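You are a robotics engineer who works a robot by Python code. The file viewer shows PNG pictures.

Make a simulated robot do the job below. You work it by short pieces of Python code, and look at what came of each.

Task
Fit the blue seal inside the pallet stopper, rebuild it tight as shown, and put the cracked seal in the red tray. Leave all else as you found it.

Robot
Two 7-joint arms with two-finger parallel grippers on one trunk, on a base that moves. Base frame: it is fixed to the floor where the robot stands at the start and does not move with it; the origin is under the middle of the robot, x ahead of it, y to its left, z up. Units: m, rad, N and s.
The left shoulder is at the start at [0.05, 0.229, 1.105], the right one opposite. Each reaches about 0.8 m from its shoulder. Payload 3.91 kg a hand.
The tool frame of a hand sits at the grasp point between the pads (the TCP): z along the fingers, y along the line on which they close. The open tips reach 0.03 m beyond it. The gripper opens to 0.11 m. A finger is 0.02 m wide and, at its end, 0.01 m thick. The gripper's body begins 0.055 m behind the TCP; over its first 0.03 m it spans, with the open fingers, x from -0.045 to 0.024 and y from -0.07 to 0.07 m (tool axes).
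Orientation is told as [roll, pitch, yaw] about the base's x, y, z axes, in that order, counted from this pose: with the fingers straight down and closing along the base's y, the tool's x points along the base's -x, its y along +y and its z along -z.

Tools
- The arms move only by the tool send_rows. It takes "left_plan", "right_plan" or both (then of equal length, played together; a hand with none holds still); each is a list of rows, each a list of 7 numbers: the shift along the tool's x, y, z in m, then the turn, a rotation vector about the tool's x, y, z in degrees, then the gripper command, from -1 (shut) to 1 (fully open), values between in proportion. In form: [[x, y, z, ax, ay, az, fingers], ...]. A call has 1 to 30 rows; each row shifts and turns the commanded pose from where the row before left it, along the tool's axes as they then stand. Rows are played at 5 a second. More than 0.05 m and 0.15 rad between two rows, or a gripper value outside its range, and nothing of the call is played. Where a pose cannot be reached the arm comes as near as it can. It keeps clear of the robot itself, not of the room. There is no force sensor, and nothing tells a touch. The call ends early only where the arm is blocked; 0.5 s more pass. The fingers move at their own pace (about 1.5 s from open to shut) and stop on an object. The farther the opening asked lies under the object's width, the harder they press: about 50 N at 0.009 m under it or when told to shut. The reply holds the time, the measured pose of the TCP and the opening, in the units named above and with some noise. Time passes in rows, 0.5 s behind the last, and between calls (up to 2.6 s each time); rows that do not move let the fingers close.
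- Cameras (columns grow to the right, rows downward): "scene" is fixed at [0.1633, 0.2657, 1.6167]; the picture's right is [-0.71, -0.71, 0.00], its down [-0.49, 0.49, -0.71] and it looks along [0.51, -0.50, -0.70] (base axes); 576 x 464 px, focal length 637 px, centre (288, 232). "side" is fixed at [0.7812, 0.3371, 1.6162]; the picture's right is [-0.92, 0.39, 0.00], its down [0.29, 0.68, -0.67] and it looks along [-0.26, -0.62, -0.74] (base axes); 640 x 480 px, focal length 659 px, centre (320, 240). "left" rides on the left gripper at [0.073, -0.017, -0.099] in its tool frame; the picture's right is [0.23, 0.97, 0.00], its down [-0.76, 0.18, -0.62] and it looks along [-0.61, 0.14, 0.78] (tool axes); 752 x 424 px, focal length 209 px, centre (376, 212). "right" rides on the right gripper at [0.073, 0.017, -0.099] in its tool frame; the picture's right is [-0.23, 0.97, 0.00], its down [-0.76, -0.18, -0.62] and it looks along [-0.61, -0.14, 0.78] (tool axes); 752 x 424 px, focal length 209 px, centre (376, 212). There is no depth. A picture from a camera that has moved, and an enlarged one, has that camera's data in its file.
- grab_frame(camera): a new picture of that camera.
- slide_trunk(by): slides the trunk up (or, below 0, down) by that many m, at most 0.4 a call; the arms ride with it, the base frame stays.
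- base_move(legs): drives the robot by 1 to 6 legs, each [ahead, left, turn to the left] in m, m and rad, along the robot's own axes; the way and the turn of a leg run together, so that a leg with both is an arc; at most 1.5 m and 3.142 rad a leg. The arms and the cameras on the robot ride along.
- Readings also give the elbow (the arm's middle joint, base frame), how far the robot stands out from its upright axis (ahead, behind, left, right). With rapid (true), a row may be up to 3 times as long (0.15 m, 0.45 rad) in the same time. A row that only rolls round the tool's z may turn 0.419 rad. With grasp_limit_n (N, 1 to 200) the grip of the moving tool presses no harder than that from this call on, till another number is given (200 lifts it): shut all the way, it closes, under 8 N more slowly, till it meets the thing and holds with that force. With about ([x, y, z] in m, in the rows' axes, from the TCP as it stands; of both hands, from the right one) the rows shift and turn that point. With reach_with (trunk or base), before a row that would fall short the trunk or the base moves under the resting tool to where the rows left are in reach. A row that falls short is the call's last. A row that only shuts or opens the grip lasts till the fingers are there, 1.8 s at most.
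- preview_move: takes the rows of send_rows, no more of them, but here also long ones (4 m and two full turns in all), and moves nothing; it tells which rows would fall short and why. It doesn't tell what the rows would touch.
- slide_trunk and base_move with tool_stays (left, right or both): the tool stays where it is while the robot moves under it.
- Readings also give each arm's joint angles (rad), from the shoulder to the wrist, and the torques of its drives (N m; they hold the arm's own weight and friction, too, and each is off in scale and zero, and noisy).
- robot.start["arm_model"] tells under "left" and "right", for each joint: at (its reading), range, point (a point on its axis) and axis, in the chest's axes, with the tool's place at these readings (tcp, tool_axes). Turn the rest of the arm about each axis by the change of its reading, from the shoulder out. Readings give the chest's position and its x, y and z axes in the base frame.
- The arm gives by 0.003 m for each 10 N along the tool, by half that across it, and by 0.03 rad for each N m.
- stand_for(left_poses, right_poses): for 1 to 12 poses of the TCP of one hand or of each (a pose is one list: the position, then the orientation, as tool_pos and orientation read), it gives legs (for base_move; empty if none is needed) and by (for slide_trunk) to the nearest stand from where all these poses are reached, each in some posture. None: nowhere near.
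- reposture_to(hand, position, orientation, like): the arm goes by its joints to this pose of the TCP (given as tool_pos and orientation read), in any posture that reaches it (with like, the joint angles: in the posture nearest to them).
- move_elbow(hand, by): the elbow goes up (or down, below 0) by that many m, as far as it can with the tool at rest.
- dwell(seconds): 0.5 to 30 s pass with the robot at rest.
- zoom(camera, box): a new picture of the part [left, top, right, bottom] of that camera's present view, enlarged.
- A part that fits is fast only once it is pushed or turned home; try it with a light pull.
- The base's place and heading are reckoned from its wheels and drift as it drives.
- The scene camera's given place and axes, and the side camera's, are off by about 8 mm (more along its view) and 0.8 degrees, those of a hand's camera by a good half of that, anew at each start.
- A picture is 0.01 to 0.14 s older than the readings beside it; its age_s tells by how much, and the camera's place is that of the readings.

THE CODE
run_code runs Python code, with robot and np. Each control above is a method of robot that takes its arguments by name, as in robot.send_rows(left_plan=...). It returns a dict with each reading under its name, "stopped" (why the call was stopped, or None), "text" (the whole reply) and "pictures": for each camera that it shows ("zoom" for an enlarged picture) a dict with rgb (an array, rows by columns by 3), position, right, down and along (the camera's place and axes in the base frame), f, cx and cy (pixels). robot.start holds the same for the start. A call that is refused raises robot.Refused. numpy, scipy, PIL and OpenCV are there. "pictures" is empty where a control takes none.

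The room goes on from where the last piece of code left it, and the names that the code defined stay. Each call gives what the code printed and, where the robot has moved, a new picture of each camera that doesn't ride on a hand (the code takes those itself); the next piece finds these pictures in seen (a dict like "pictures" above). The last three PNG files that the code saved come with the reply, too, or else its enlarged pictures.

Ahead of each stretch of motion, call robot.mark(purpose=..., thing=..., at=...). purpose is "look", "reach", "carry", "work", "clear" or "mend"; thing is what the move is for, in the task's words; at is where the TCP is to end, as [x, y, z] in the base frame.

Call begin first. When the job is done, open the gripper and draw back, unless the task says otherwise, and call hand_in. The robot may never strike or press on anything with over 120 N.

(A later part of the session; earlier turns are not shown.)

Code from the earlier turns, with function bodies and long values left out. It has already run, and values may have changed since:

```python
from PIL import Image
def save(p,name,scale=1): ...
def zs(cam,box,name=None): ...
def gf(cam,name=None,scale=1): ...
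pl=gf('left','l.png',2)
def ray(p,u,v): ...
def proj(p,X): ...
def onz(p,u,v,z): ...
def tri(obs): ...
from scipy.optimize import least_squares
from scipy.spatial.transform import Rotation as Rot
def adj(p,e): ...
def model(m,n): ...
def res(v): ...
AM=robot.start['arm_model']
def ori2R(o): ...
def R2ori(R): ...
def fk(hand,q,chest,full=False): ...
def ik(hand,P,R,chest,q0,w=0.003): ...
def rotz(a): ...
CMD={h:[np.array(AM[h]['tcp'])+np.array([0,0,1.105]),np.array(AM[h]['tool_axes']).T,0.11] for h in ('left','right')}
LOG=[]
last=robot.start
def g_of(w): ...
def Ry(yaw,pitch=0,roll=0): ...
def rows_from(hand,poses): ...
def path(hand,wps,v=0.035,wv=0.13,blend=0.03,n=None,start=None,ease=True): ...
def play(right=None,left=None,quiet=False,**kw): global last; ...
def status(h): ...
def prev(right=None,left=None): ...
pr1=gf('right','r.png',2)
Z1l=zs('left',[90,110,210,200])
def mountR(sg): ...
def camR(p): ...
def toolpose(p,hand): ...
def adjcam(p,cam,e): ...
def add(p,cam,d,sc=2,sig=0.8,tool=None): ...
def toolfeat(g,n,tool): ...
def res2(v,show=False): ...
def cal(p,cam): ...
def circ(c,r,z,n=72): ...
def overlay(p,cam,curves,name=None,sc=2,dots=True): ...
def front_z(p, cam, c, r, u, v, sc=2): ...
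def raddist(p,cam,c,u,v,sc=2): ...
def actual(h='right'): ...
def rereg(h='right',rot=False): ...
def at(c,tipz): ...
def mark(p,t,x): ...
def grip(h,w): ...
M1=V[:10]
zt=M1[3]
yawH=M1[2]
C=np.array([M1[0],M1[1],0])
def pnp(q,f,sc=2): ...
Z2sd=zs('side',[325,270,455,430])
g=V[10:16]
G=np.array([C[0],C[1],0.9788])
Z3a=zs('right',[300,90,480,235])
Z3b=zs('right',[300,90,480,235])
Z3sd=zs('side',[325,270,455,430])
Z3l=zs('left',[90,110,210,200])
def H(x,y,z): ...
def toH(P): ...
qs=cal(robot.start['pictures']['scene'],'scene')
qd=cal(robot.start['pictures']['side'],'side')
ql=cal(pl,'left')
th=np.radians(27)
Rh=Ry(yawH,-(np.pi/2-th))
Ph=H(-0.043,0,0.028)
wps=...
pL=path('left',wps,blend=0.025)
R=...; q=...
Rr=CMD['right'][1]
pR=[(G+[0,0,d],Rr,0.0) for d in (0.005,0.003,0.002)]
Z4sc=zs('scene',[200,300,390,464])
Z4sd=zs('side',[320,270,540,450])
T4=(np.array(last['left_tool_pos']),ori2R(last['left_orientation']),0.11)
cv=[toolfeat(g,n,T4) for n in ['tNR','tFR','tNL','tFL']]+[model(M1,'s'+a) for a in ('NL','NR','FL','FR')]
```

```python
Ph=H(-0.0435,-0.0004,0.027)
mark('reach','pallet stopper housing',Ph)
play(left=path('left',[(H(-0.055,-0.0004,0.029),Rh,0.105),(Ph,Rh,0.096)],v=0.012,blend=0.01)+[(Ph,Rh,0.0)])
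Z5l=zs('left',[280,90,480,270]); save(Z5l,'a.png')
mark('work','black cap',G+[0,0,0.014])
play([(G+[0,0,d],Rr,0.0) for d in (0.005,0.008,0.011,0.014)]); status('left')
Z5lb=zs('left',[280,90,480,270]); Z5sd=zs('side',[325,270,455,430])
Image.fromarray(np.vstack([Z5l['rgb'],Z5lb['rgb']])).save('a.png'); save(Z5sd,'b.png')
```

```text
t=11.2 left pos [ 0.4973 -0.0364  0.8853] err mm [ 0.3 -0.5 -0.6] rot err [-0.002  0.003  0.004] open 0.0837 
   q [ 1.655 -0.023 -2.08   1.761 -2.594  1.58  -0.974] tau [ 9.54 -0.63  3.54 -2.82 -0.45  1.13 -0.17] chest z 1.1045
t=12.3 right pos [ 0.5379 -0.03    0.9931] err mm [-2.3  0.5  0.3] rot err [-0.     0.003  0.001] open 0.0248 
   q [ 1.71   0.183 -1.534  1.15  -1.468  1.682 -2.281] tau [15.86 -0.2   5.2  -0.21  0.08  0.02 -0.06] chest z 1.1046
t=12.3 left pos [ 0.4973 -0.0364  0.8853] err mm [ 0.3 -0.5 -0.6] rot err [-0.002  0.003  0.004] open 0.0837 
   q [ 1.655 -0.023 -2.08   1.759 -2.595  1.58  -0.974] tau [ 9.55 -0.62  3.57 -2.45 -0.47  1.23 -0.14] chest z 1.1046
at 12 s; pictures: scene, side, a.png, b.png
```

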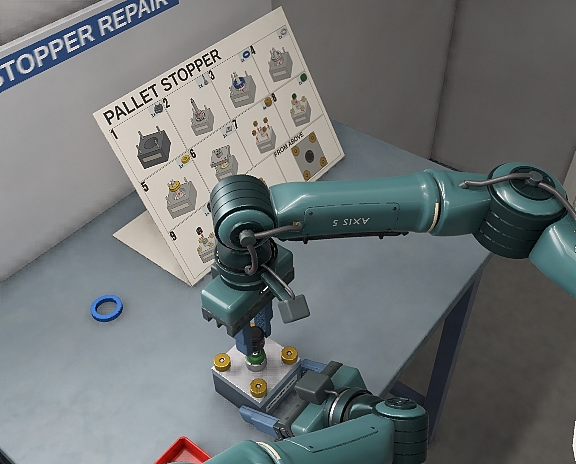

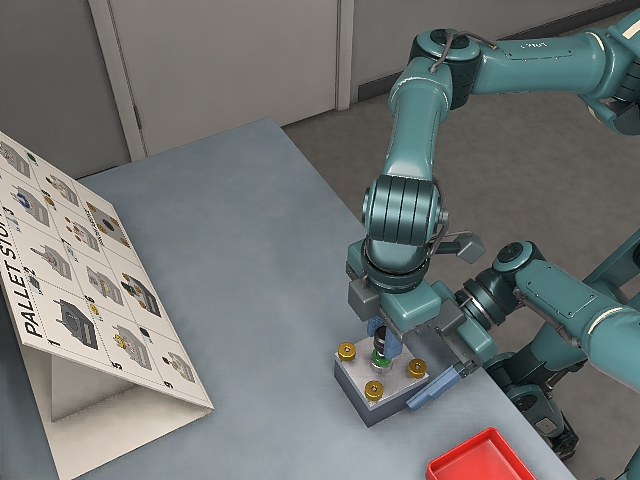

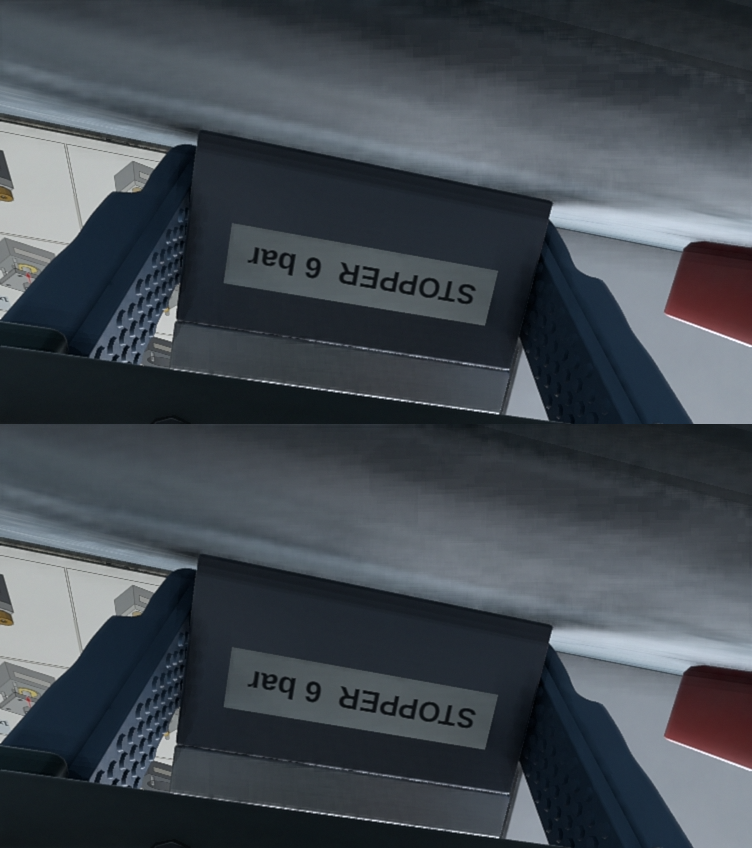

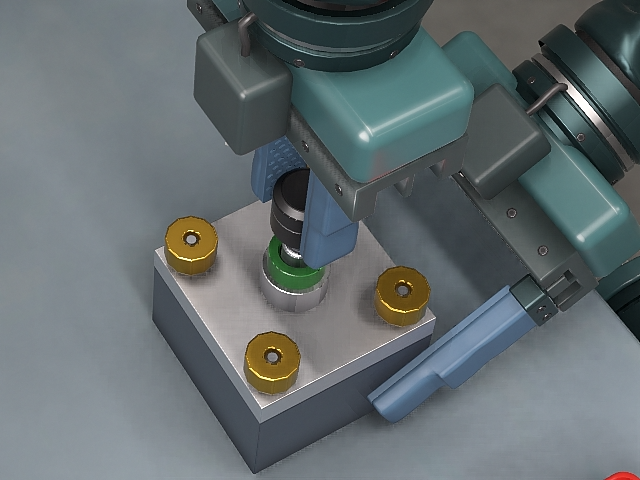

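```python
PARK={'cap':H(-0.09,-0.30,0),'sleeve':H(-0.09,-0.245,0)}
P=at(PARK['cap'],0.0038)
mark('carry','black cap',P)
play(path('right',[(at(C,0.15),None,0.0),(at(PARK['cap'],0.09)+[0,0.03,0],None,0.0),(at(PARK['cap'],0.02),None,0.0),(P,None,0.0)],v=[0.025,0.042,0.03,0.008],blend=0.04))
Z6r=zs('right',[300,90,480,235]); save(Z6r,'a.png')
Z6sc=zs('scene',[200,315,320,430]); Z6sd=zs('side',[320,315,440,430])
overlay(Z6sc,'scene',[model(M1,'s'+a) for a in ('NL','NR','FL','FR')],'b.png');overlay(Z6sd,'side',[model(M1,'s'+a) for a in ('NL','NR','FL','FR')],'c.png')
```

```text
t=15.7 right pos [ 0.484  -0.3403  0.8948] err mm [-0.8 -1.5  2.1] rot err [-0.002  0.005  0.001] open 0.0248 
   q [ 1.56   1.047 -1.616  1.627 -1.578  1.52  -2.676] tau [10.61  0.32  5.9   0.82 -0.09 -0.11  0.06] chest z 1.1022
at 16 s; pictures: scene, side, a.png, b.png, c.png
```

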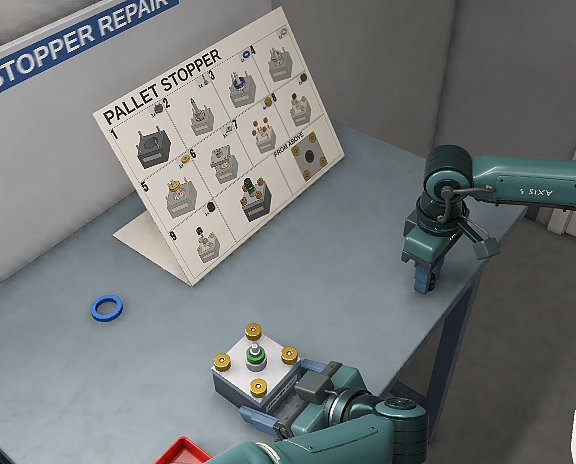

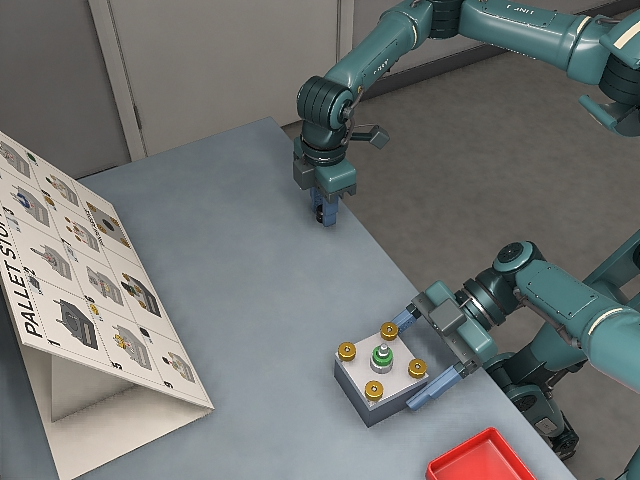

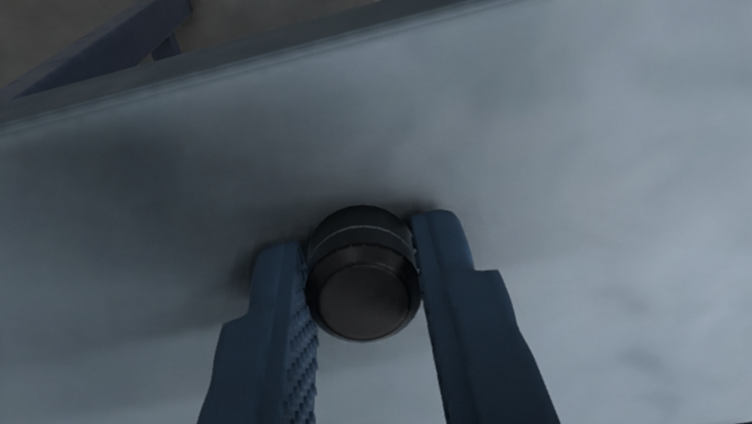

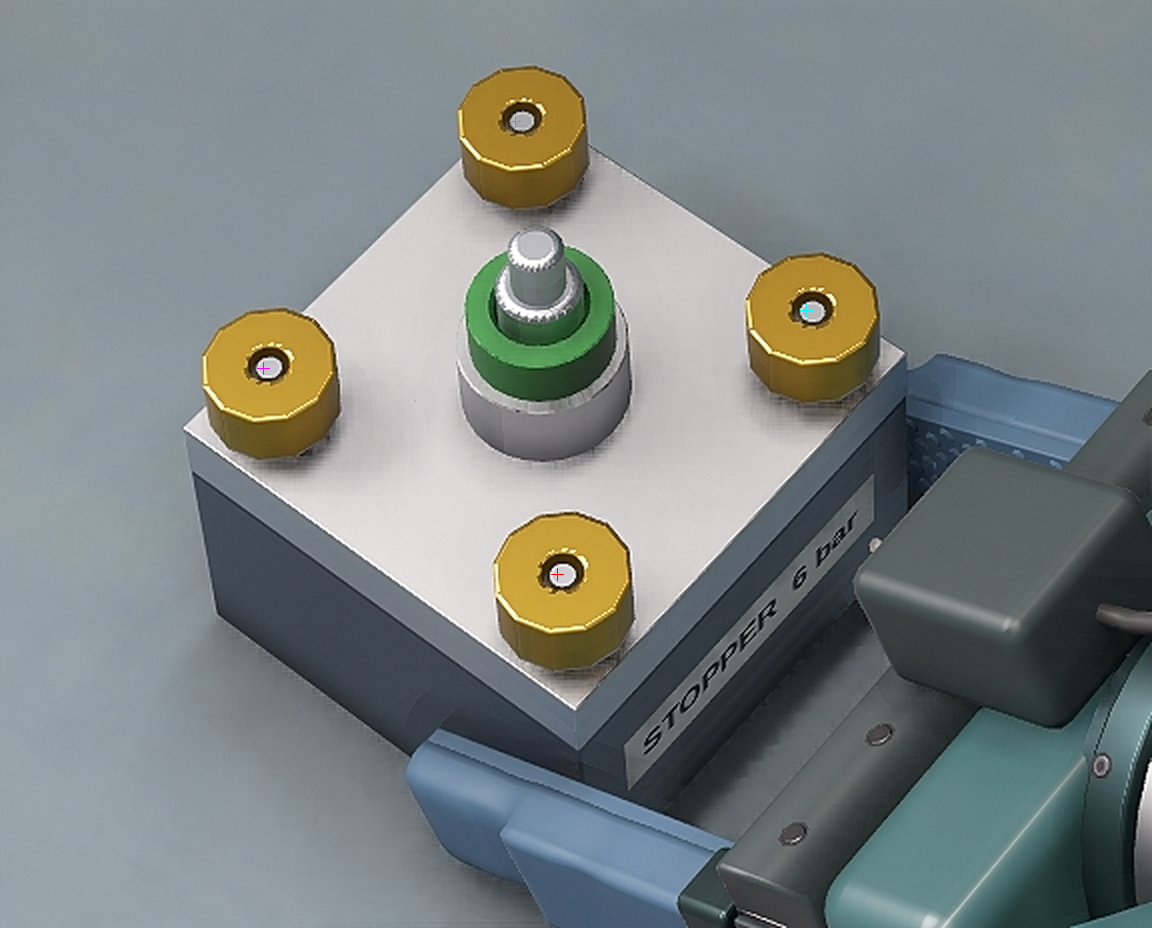

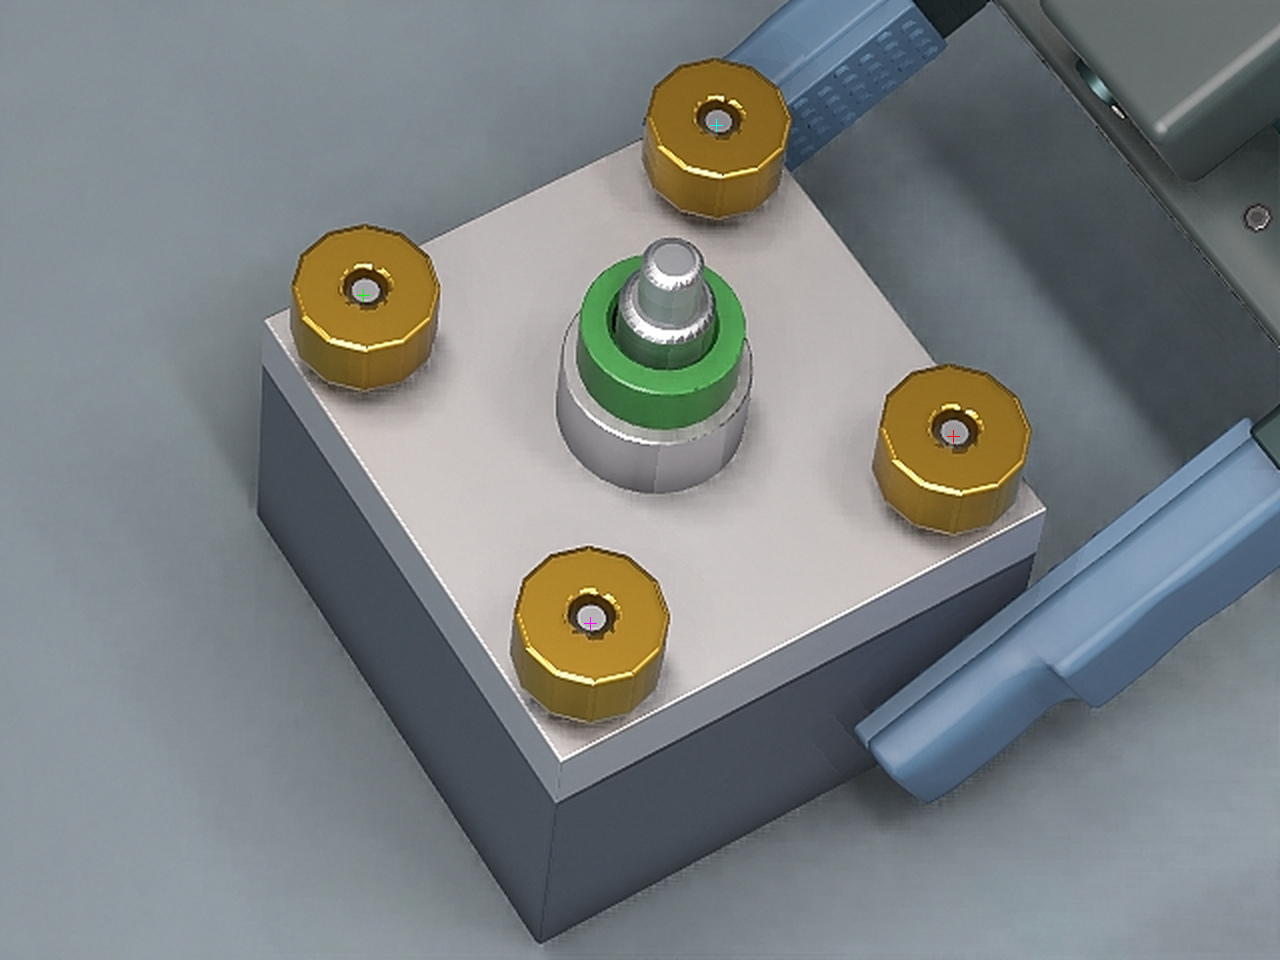

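```python
def jac(hand,q,chest):
    m=AM[hand]; R=np.eye(3); t=np.zeros(3); pts=[];axs=[]
    for i in range(7):
        a=np.array(m['axis'][i]);a=a/np.linalg.norm(a);p=np.array(m['point'][i])
        pts.append(R@p+t+chest);axs.append(R@a)
        Ri=Rot.from_rotvec(a*(q[i]-m['at'][i])).as_matrix(); t=R@(p-Ri@p)+t; R=R@Ri
    return np.array(pts),np.array(axs),R@np.array(m['tcp'])+t+chest
def gfeat(hand,q):
    pts,axs,P=jac(hand,q,np.zeros(3)); up=np.array([0,0,1.]); cols=[]
    for X,k in ((pts[3],3),(pts[5],5),(P,7)):
        cols.append([axs[i]@np.cross(X-pts[i],up) if i<k else 0 for i in range(7)])
    return np.array(cols).T
FREE=[robot.start,LOG[0][2],LOG[1][2],LOG[-2][2]]
A=np.vstack([gfeat('right',r['right_joint angles'])[:4] for r in FREE]);b=np.concatenate([r['right_joint torques'][:4] for r in FREE])
A=np.hstack([A,np.tile(np.eye(4),(len(FREE),1))*0.3]); GW=np.linalg.lstsq(A,b,rcond=1e-3)[0]; print(GW,(A@GW-b).round(2))
def force(r=None):
    r=r or last;q=r['right_joint angles'];pts,axs,P=jac('right',q,np.zeros(3))
    d=np.array(r['right_joint torques'][:4])-gfeat('right',q)[:4]@GW[:3]-GW[3:]*0.3
    J=np.array([np.cross(axs[i],P-pts[i]) for i in range(4)])
    return -np.linalg.lstsq(J,d,rcond=None)[0]
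for l in LOG: print(l[0],force(l[2]).round(1))
T=(np.array(last['right_tool_pos']),ori2R(last['right_orientation']),0.0248)
def zat(cam,X,half=0.05):
    p=gf(cam); q=cal(p,cam); uv=proj(q,X); d=(np.asarray(X)-q['position'])@q['along']; h=half*p['f']/d
    Hh,Ww=p['rgb'].shape[:2]; hw=max(h*Ww/Hh,Ww/12.);hh=hw*Hh/Ww
    u=np.clip(uv[0],hw,Ww-hw);v=np.clip(uv[1],hh,Hh-hh)
    return zs(cam,[int(round(u-hw)),int(round(v-hh)),int(round(u+hw)),int(round(v+hh))])
cv=[toolfeat(g,n,T) for n in ['tNR','tFR','tNL','tFL','rNL','rFL']]+[circ(T[0],0.013,zt)]
a=overlay(zat('scene',T[0]+[0,0,.015],.06),'scene',cv,sc=1);b=overlay(zat('side',T[0]+[0,0,.015],.06),'side',cv,sc=1)
def hcat(ims,name):
    ims=[np.asarray(i) if not isinstance(i,dict) else i['rgb'] for i in ims];h=max(i.shape[0] for i in ims)
    Image.fromarray(np.hstack([np.pad(i,((0,h-i.shape[0]),(0,0),(0,0))) for i in ims])).save(name)
hcat([a,b],'a.png'); print(fk('right',last['right_joint angles'],np.array(last['chest position']))[0],toolpose(Z6r,'right')[0])
```

```text
[25.8935  9.1252  8.8741 -4.7945  0.0675 -1.3655  2.0276] [-0.    0.2  -0.36  0.17  0.27 -0.51  0.12 -0.35  0.33 -0.28  0.25 -0.15 -0.59  0.58 -0.01  0.32]
2.4 [ 3.2  2.3 -0.1]
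4.2 [1.5 1.2 0.2]
4.8 [ 2.  -0.2 -0.2]
5.9 [-4.  -2.2 -7.2]
9.0 [-1.4 -0.8  0.8]
11.2 [ 0.4 -0.1  0.2]
12.3 [-2.9 -2.2 -0.1]
15.7 [ 1.3  0.1 -0.4]
[ 0.483  -0.3407  0.893 ] [ 0.4825 -0.3422  0.8939]
at 16 s; pictures: a.png
```

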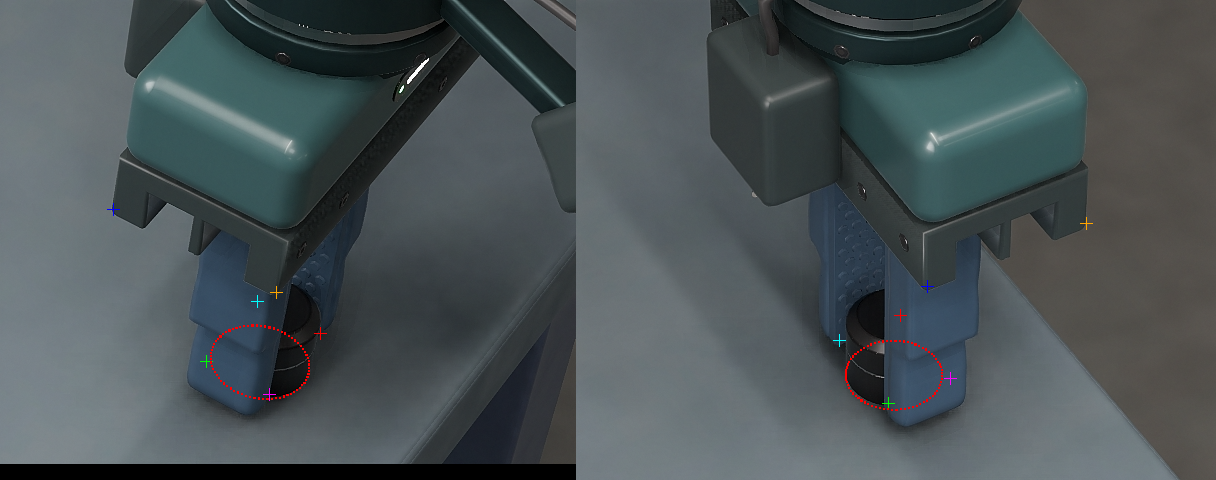

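```python
qa,qb=cal(Z6sc,'scene'),cal(Z6sd,'side')
ST={}
for n,a,b in [('NL',(563,575),(955,433)),('NR',(812,311),(718,122)),('FR',(521,121),(365,291)),('FL',(269,368),(591,618)),('rod',(536,244),(673,257))]:
    X,e=tri([(qa,a[0]/2,a[1]/2),(qb,b[0]/2,b[1]/2)]); ST[n]=X; print(n,X,toH(X),e)
C=np.mean([ST[n] for n in ('NL','NR','FL','FR')],0)*[1,1,0]; d=(ST['FL']+ST['FR']-ST['NL']-ST['NR']);yawH=np.arctan2(d[1],d[0]);print(C,yawH)
M1[0],M1[1],M1[2]=C[0],C[1],yawH
Pc=CMD['right'][0]-[0,0,0.002]; Rr=CMD['right'][1]
play([(Pc,Rr,0.0)],quiet=True); print(force(),last['right_tool_pos']); PARK['cap_cmd']=Pc.copy()
mark('clear','black cap',Pc+[0,0,0.04])
play([(Pc,Rr,0.04)],quiet=True)
G=at(C,0.0725)
mark('reach','green sleeve',G)
play(path('right',[(Pc+[0,0,0.055],None,0.04),(at(C,0.135)+[0,-0.06,0],None,0.04),(at(C,0.125),None,0.04),(at(C,0.10),None,0.04)],v=[0.03,0.042,0.035,0.02],blend=0.035))
Z7r=zs('right',[300,90,480,235]); 
overlay(Z7r,'right',[ST[n] for n in ST],'a.png')
```

```text
NL [ 0.5052 -0.0038  0.9287] [-0.0317  0.0305  0.0698] [0.0001 0.0001]
NR [ 0.5122 -0.0655  0.9287] [-0.0317 -0.0315  0.0698] [0.0001 0.0001]
FR [ 0.574  -0.0585  0.9288] [ 0.0304 -0.0316  0.0699] [0. 0.]
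FL [0.567  0.0031 0.9286] [0.0304 0.0304 0.0697] [0. 0.]
rod [ 0.539  -0.0315  0.955 ] [-0.0013 -0.0008  0.0961] [0. 0.]
[ 0.5396 -0.0312  0.    ] 0.1120157809256468
[ 1.0503 -0.2513  2.7274] [0.4828, -0.3401, 0.8933]
t=19.7 right pos [ 0.5365 -0.0317  0.9878] err mm [-3.1 -0.5 -1.1] rot err [-0.003  0.001  0.001] open 0.0401 
   q [ 1.709  0.192 -1.545  1.168 -1.466  1.674 -2.271] tau [14.6   1.    5.09  0.16 -0.15 -0.12  0.01] chest z 1.1028
at 20 s; pictures: scene, side, a.png
```

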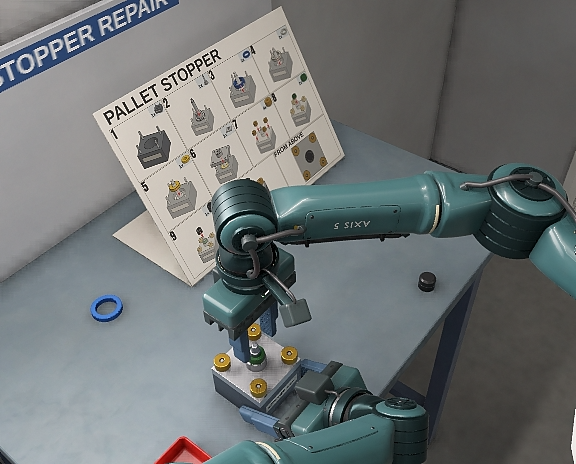

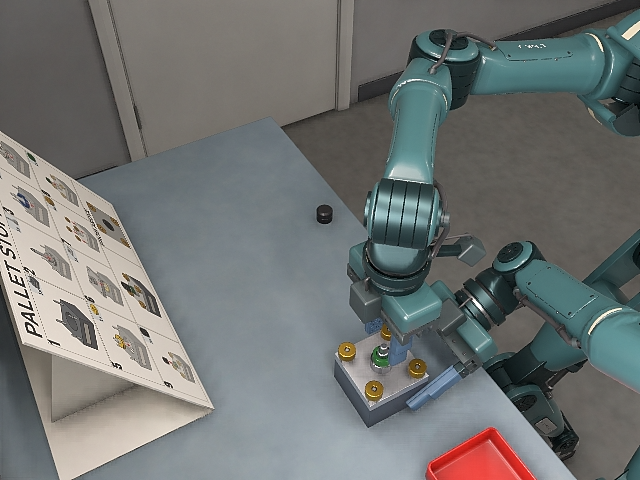

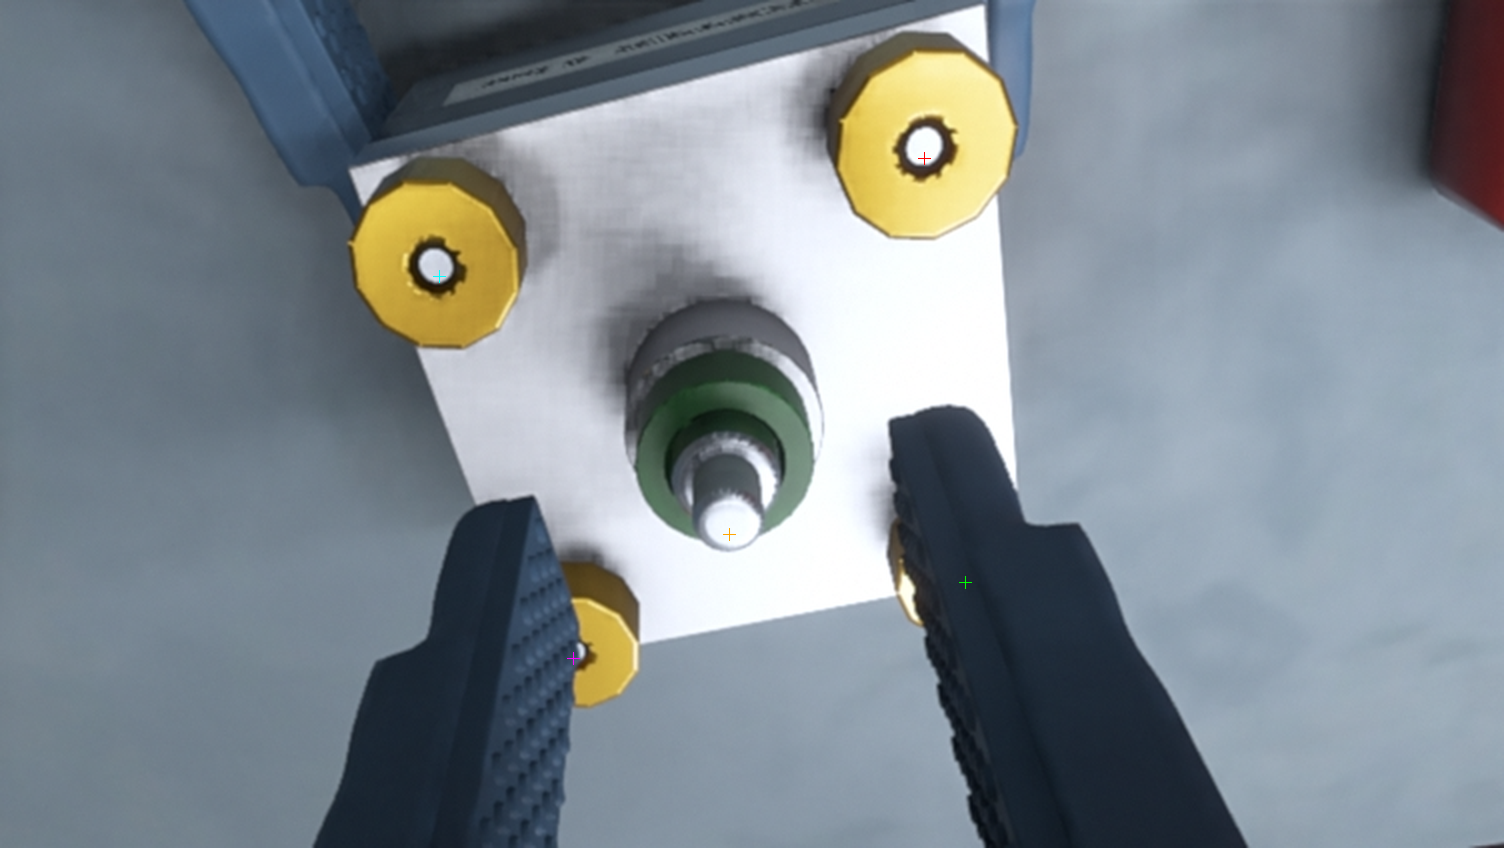

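```python
import cv2
def feat(n): return ST[n] if n in ST else model(M1,n)
def truepose(p,f,hand='right',sc=2,verbose=True):
    P0_,R0_=toolpose(p,hand); q=cal(p,hand)
    Rr_=ori2R(last[hand+'_orientation']); dR=0.5*Rot.from_matrix(Rr_@R0_.T).as_rotvec()
    def rr(e):
        q2=adj(q,e); return np.r_[np.concatenate([(proj(q2,feat(n) if isinstance(n,str) else np.array(n))-np.array(uv)/sc)/0.7 for n,uv in f.items()]),(e[3:]-dR)/0.0015,e[:3]/0.002]
    s=least_squares(rr,np.zeros(6),x_scale=0.001); e=s.x; Re=Rot.from_rotvec(e[3:]).as_matrix()
    P=np.array(q['position'])+e[:3]+Re@(P0_-q['position']); R=Re@R0_
    if verbose: print('true',P,'true-CMD',((P-CMD[hand][0])*1000).round(1),'true-read',((P-last[hand+'_tool_pos'])*1000).round(1),'rot-CMD',Rot.from_matrix(R@CMD[hand][1].T).as_rotvec().round(4),'rms',np.sqrt(np.mean(s.fun[:-6]**2)).round(2))
    return P,R
P,R=truepose(Z7r,{'NR':(436,266),'NL':(924,146),'cNR':(349,167),'cNL':(985,4),'rod':(729,523)})
CMD['right'][0]=0.8*P+0.2*CMD['right'][0]
Rr=CMD['right'][1]
play(path('right',[(G,None,0.034)],v=0.012)+[(G,Rr,0.0)],grasp_limit_n=25)
Z8r=zs('right',[300,90,480,235])
mark('work','green sleeve',G+[0,0,0.008])
play([(G+[0,0,d],Rr,0.0) for d in (0.003,0.008)]); print(force())
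Z8b=zs('right',[300,90,480,235]);hcat([Z8r,Z8b],'a.png'); save(zs('side',[325,270,455,430]),'b.png')
```

```text
true [ 0.538  -0.0319  0.9879] true-CMD [-1.6 -0.8 -1. ] true-read [ 1.5 -0.2  0.1] rot-CMD [-0.0008  0.0001 -0.    ] rms 0.72
t=22.0 right pos [ 0.5389 -0.0319  0.9628] err mm [-0.7 -0.7  1.4] rot err [-0.003  0.003  0.001] open 0.0231 
   q [ 1.669  0.19  -1.566  1.169 -1.492  1.632 -2.272] tau [14.97  0.24  5.32 -0.1  -0.02 -0.05 -0.02] chest z 1.1028
t=22.8 right pos [ 0.5378 -0.0295  0.9704] err mm [-1.8  1.7  1. ] rot err [-0.004  0.001  0.   ] open 0.0232 
   q [ 1.681  0.188 -1.559  1.168 -1.485  1.646 -2.272] tau [15.51 -0.64  5.34  0.27  0.09 -0.03 -0.03] chest z 1.1028
[-1.1393 -2.2552  0.1894]
at 23 s; pictures: scene, side, a.png, b.png
```

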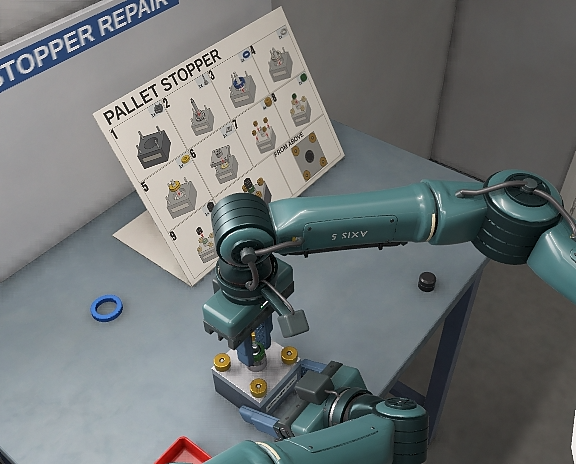

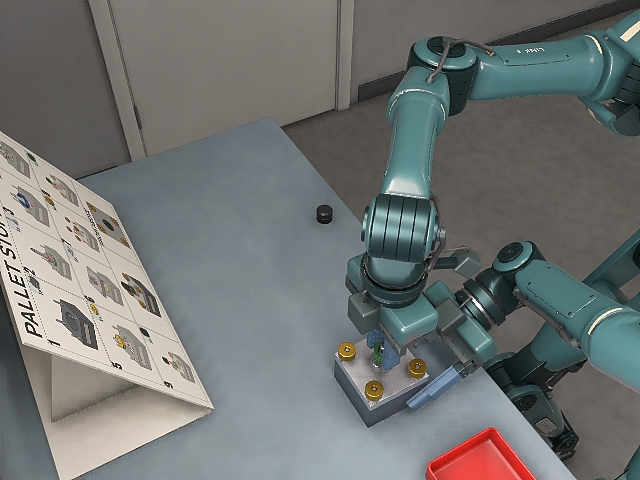

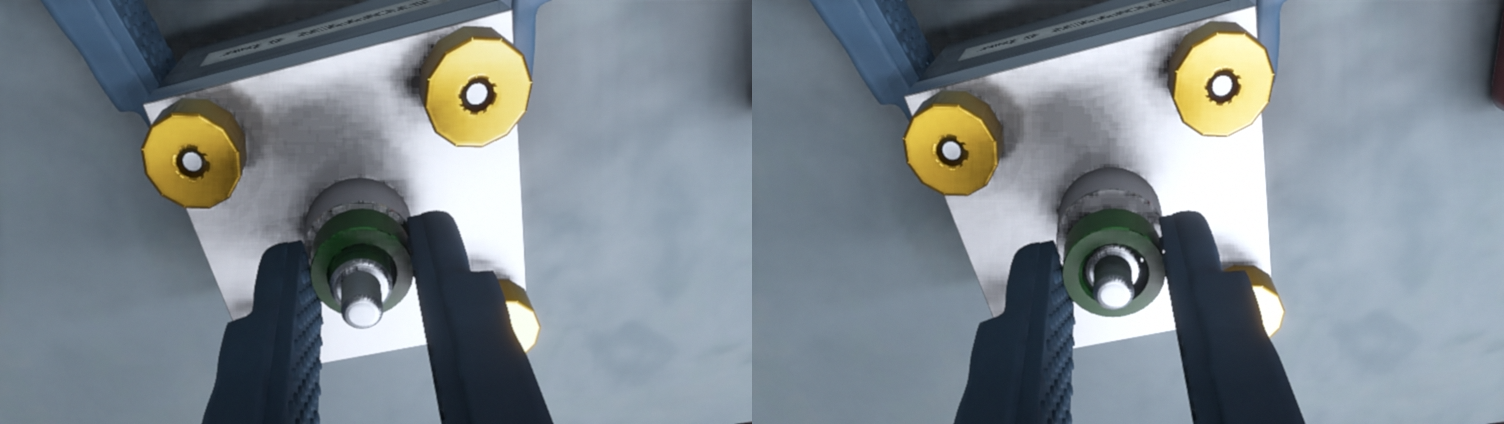

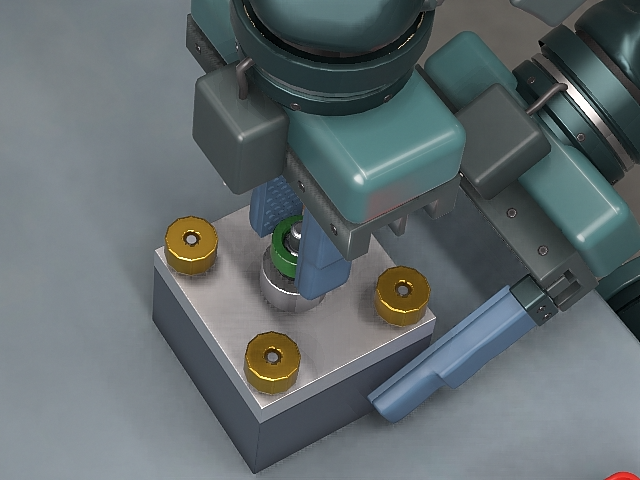

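```python
vs=[(589,547),(549,558),(521,584),(512,616),(525,653),(555,677),(594,685),(633,675),(661,649),(669,613),(657,578),(628,554)]
an=[np.degrees(np.arctan2(*(onz(qb,u/2,v/2,zt+0.0705)-ST['FL'])[[1,0]])-yawH)%30 for u,v in vs]; print(np.round(an,1))
PARK['sleeve']=H(-0.085,-0.245,0)
P=at(PARK['sleeve'],0.0028)
mark('carry','green sleeve',P)
play(path('right',[(at(C,0.135),None,0.0),(at(PARK['sleeve'],0.085)+[0,0.03,0],Ry(yawH-1.1),0.0),(at(PARK['sleeve'],0.018),Ry(yawH-np.pi/2),0.0),(P,None,0.0)],v=[0.02,0.04,0.03,0.008],wv=0.135,blend=0.03))
print(force()); save(zs('right',[300,90,480,235]),'a.png')
```

```text
[29.3  1.9  3.8  1.7  2.7  0.9 29.6  0.2  1.5  2.6  2.4  0.2]
t=26.7 right pos [ 0.4827 -0.2846  0.8921] err mm [ 0.2 -0.5  0.4] rot err [0.    0.006 0.003] open 0.0232 
   q [ 1.555  0.944 -1.642  1.676 -1.585  1.492 -0.956] tau [11.13  0.17  5.6   0.34 -0.09 -0.14 -0.04] chest z 1.1128
[-1.384   0.2499  1.4865]
at 27 s; pictures: scene, side, a.png
```

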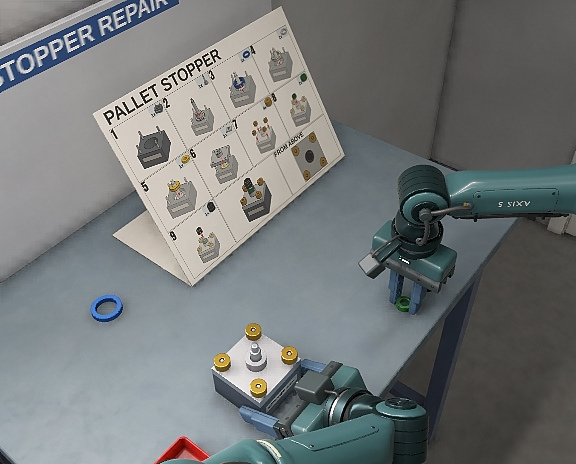

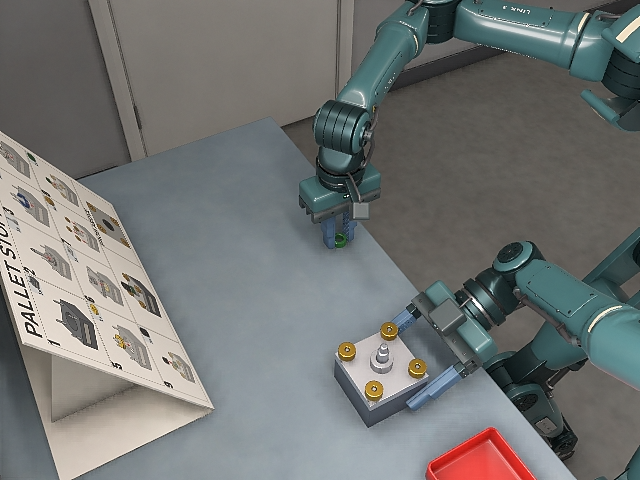

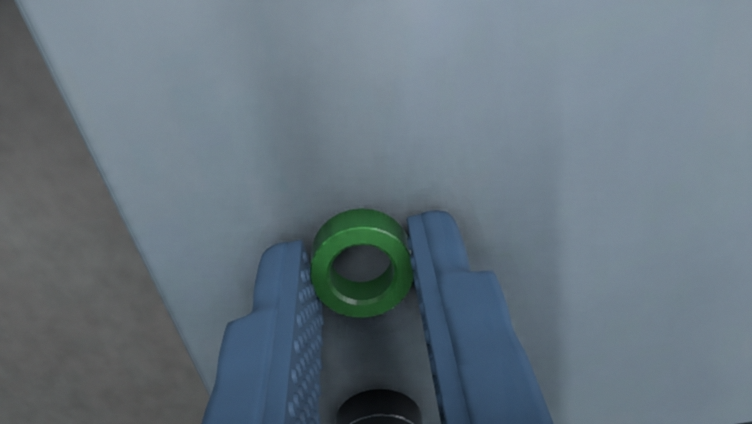

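```python
Pc=CMD['right'][0].copy();Rr=CMD['right'][1];PARK['sleeve_cmd']=Pc.copy()
mark('clear','green sleeve',Pc+[0,0,0.04])
play([(Pc,Rr,0.034)],quiet=True)
D=np.radians
def Y(deg): return Ry(yawH+D(deg))
N1=ST['FR']
mark('reach','far right nut',at(N1,0.0615))
play(path('right',[(Pc+[0,0,0.04],Y(-95),0.034),(at(N1,0.105)+[-0.03,-0.11,0],Y(-190),0.034),(at(N1,0.112),Y(-275),0.032),(at(N1,0.082),Y(-284),0.032)],v=[0.025,0.04,0.035,0.015],wv=0.25,blend=0.025),rapid=True)
print(last['text'].split('\n')[11:14])
Z9=zs('right',[260,70,500,235]); 
overlay(Z9,'right',[ST[n] for n in ST],'a.png')
```

```text
t=31.5 right pos [ 0.5738 -0.0569  0.9724] err mm [-0.2  1.6  1.5] rot err [-0.002  0.002  0.001] open 0.0317 
   q [ 1.714  0.175 -1.663  1.005 -1.417  1.593  2.527] tau [15.24  0.15  4.47 -0.71 -0.09 -0.05 -0.08] chest z 1.1111
['right_joint torques: [15.24, 0.15, 4.47, -0.71, -0.09, -0.05, -0.08]', 'right_elbow: [0.3554, -0.262, 1.155]', "right joints allow a turn about the tool's z of: [0.524, -5.411]"]
at 32 s; pictures: scene, side, a.png
```

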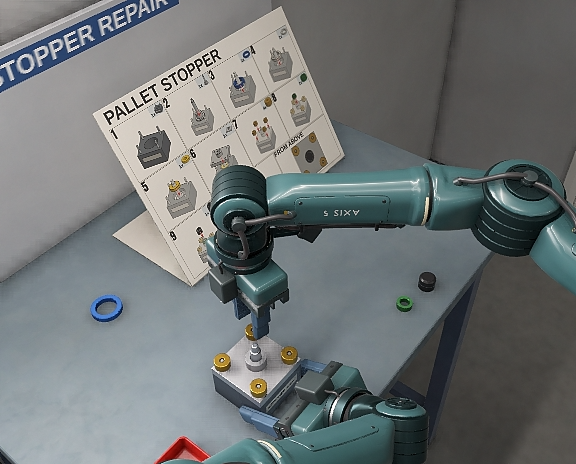

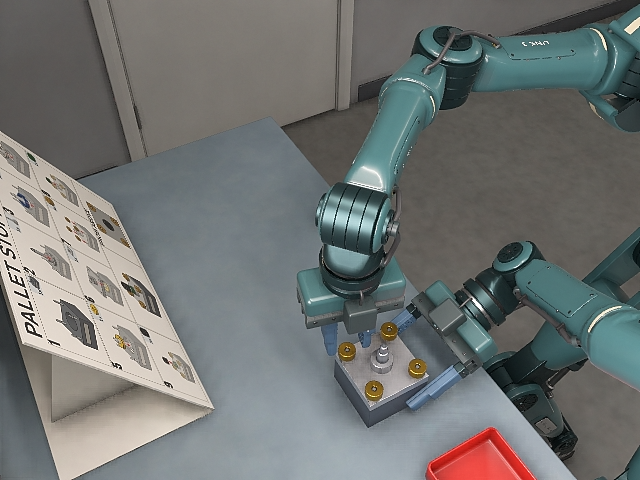

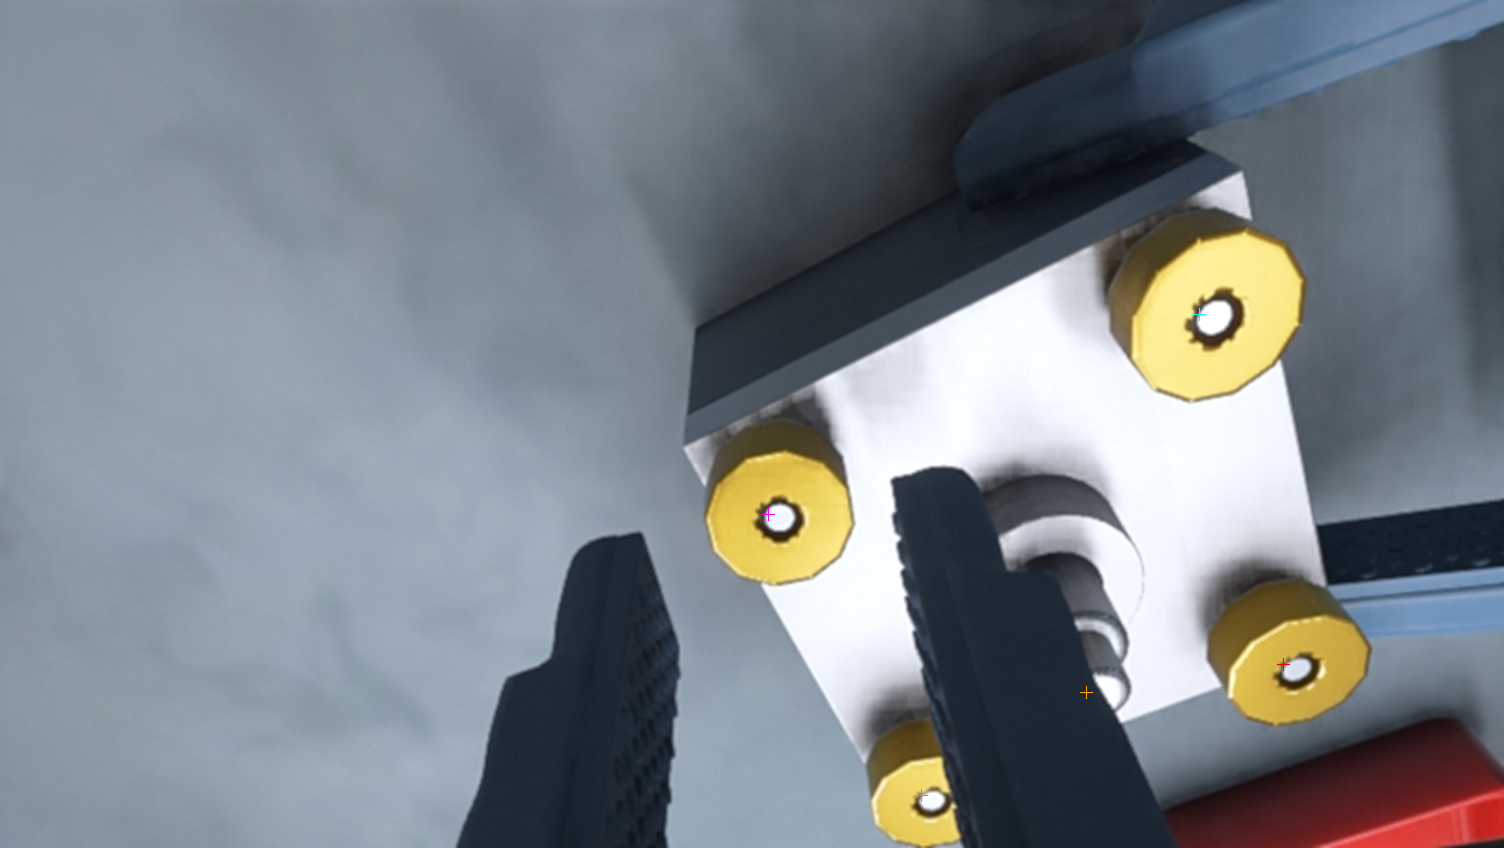

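```python
from scipy.ndimage import map_coordinates,gaussian_filter
def findstud(p,cam,X,W=16,q=None):
    q=q or cal(p,cam); I=gaussian_filter(p['rgb'][...,2].astype(float),0.6); c=proj(q,X)
    if not(10<c[0]<I.shape[1]-10 and 10<c[1]<I.shape[0]-10): return None,0
    rin=np.vstack([proj(q,circ(X,r,X[2],24)[:-1]) for r in (0.0008,0.0014,0.0018)])-c; rout=np.vstack([proj(q,circ(X,r,X[2],24)[:-1]) for r in (0.0024,0.0028)])-c
    def sc_(c0,w,st):
        gx,gy=np.meshgrid(np.arange(-w,w+1e-6,st),np.arange(-w,w+1e-6,st));cs=np.stack([gx.ravel(),gy.ravel()],1)+c0
        f=lambda o: map_coordinates(I,[cs[:,None,1]+o[None,:,1]-.5,cs[:,None,0]+o[None,:,0]-.5],order=1,mode='nearest').mean(1)
        s=f(rin)-f(rout);i=s.argmax();return cs[i],s[i]
    c1,s1=sc_(c,W,1);return sc_(c1,1.5,0.15)
def autopose(p,names=('NL','NR','FL','FR'),extra={},thr=70,verbose=True):
    f={}
    for n in names:
        c,s=findstud(p,'right',ST[n])
        if s>thr: f[n]=c*2
    if verbose: print({n:c.round(0).tolist() for n,c in f.items()})
    f.update(extra); return truepose(p,f,verbose=verbose)
P,R=autopose(Z9,extra={'cFR':(683,446),'cNR':(1242,171)})
CMD['right'][0]=P.copy()
G=at(N1,0.0615)
play(path('right',[(G,None,0.029)],v=0.008),rapid=False)
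Z10=zs('right',[260,70,500,235]);P,R=autopose(Z10); overlay(Z10,'right',[ST[n] for n in ST],'a.png')
```

```text
{'NL': [1297.0, 670.0], 'NR': [1215.0, 318.0], 'FL': [932.0, 802.0], 'FR': [780.0, 518.0]}
true [ 0.5749 -0.0576  0.9711] true-CMD [0.9 0.9 0.3] true-read [ 1.1 -0.7 -1.3] rot-CMD [-0.0026  0.0019 -0.0006] rms 0.54
t=32.8 right pos [ 0.5739 -0.0597  0.9511] err mm [-0.1 -1.2  0.7] rot err [-0.002  0.002  0.002] open 0.0296 
   q [ 1.682  0.185 -1.676  1.023 -1.433  1.56   2.532] tau [15.29  0.57  4.58  0.04 -0.13 -0.07  0.06] chest z 1.1111
{'NL': [1352.0, 760.0], 'NR': [1275.0, 389.0], 'FR': [786.0, 602.0]}
true [ 0.5746 -0.0592  0.9509] true-CMD [ 0.6 -0.8  0.5] true-read [ 0.7  0.5 -0.2] rot-CMD [-0.002   0.0021  0.0011] rms 0.44
at 33 s; pictures: scene, side, a.png
```

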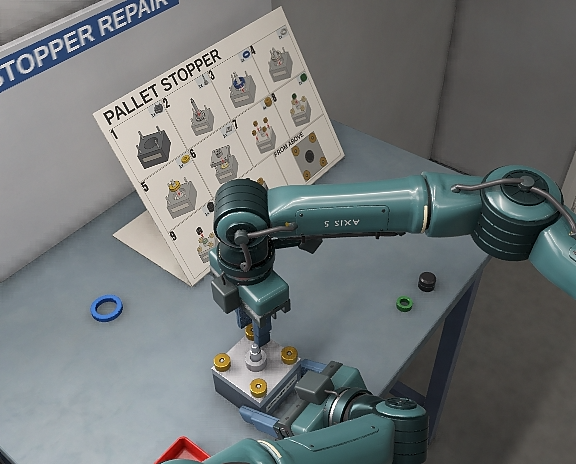

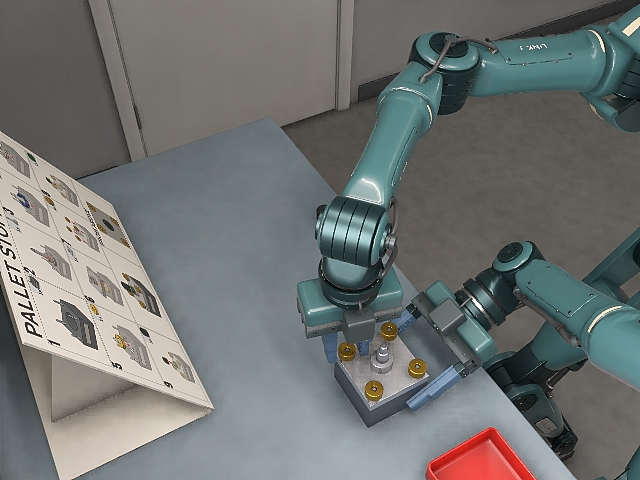

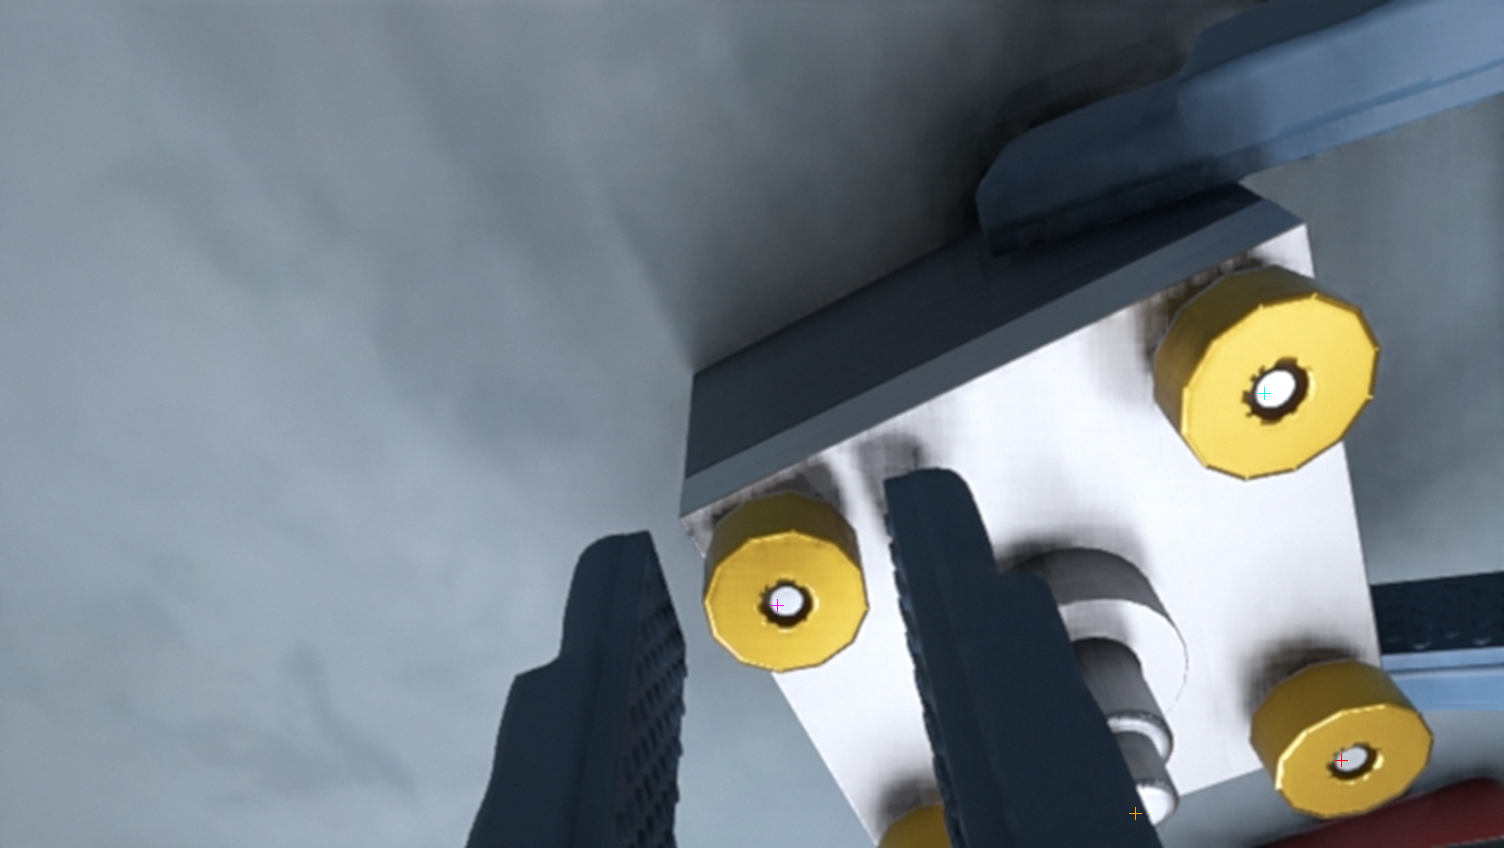

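```python
CMD['right'][0]=P.copy(); Rr=CMD['right'][1]
play([(G,Rr,0.026),(G,Rr,0.0)],grasp_limit_n=200)
Z11=zs('right',[260,70,500,235]);P,R=autopose(Z11)
mark('work','far right nut',G)
play([(G,Y(-284+d),0.0) for d in (3,8)]); print(force())
play([(G,Y(-284+d),0.0) for d in (20,38,56,74,90)]); print(force())
Z12=zs('right',[260,70,500,235]);P,R=autopose(Z12)
hcat([Z11,Z12],'a.png'); Z12s=zat('side',N1,0.03);Z12c=zat('scene',N1,0.03);hcat([Z12s,Z12c],'b.png')
```

```text
t=33.4 right pos [ 0.5729 -0.0587  0.951 ] err mm [-1.1 -0.2  0.6] rot err [-0.002  0.002  0.002] open 0.0201 
   q [ 1.681  0.185 -1.676  1.026 -1.435  1.559  2.536] tau [15.55  0.02  4.2   0.01  0.08  0.18  0.02] chest z 1.1111
{'NL': [1351.0, 762.0], 'NR': [1274.0, 389.0], 'FR': [781.0, 603.0]}
true [ 0.5741 -0.0585  0.9499] true-CMD [ 0.1 -0.1 -0.5] true-read [ 1.2  0.2 -1.1] rot-CMD [-0.0029  0.0022  0.0017] rms 0.34
t=34.2 right pos [ 0.5729 -0.0586  0.9511] err mm [-1.1 -0.1  0.7] rot err [-0.002  0.001 -0.004] open 0.0201 
   q [ 1.679  0.185 -1.672  1.028 -1.44   1.56   2.403] tau [15.13 -0.42  5.15  1.11  0.32  0.11 -0.08] chest z 1.1111
[ 5.8536  0.3848 -0.5965]
t=35.7 right pos [ 0.5729 -0.0586  0.9513] err mm [-1.1 -0.1  0.9] rot err [-0.002 -0.003  0.001] open 0.0201 
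   q [ 1.658  0.19  -1.628  1.033 -1.48   1.578  0.974] tau [15.18 -0.76  4.68  0.72  0.4   0.18 -0.07] chest z 1.1111
[ 1.5603 -1.2223  1.0783]
{'FL': [401.0, 768.0], 'FR': [781.0, 602.0]}
true [ 0.5742 -0.0584  0.9504] true-CMD [ 0.2  0.1 -0. ] true-read [ 1.3  0.2 -0.9] rot-CMD [-0.0023 -0.0035  0.0003] rms 0.32
at 36 s; pictures: scene, side, a.png, b.png
```

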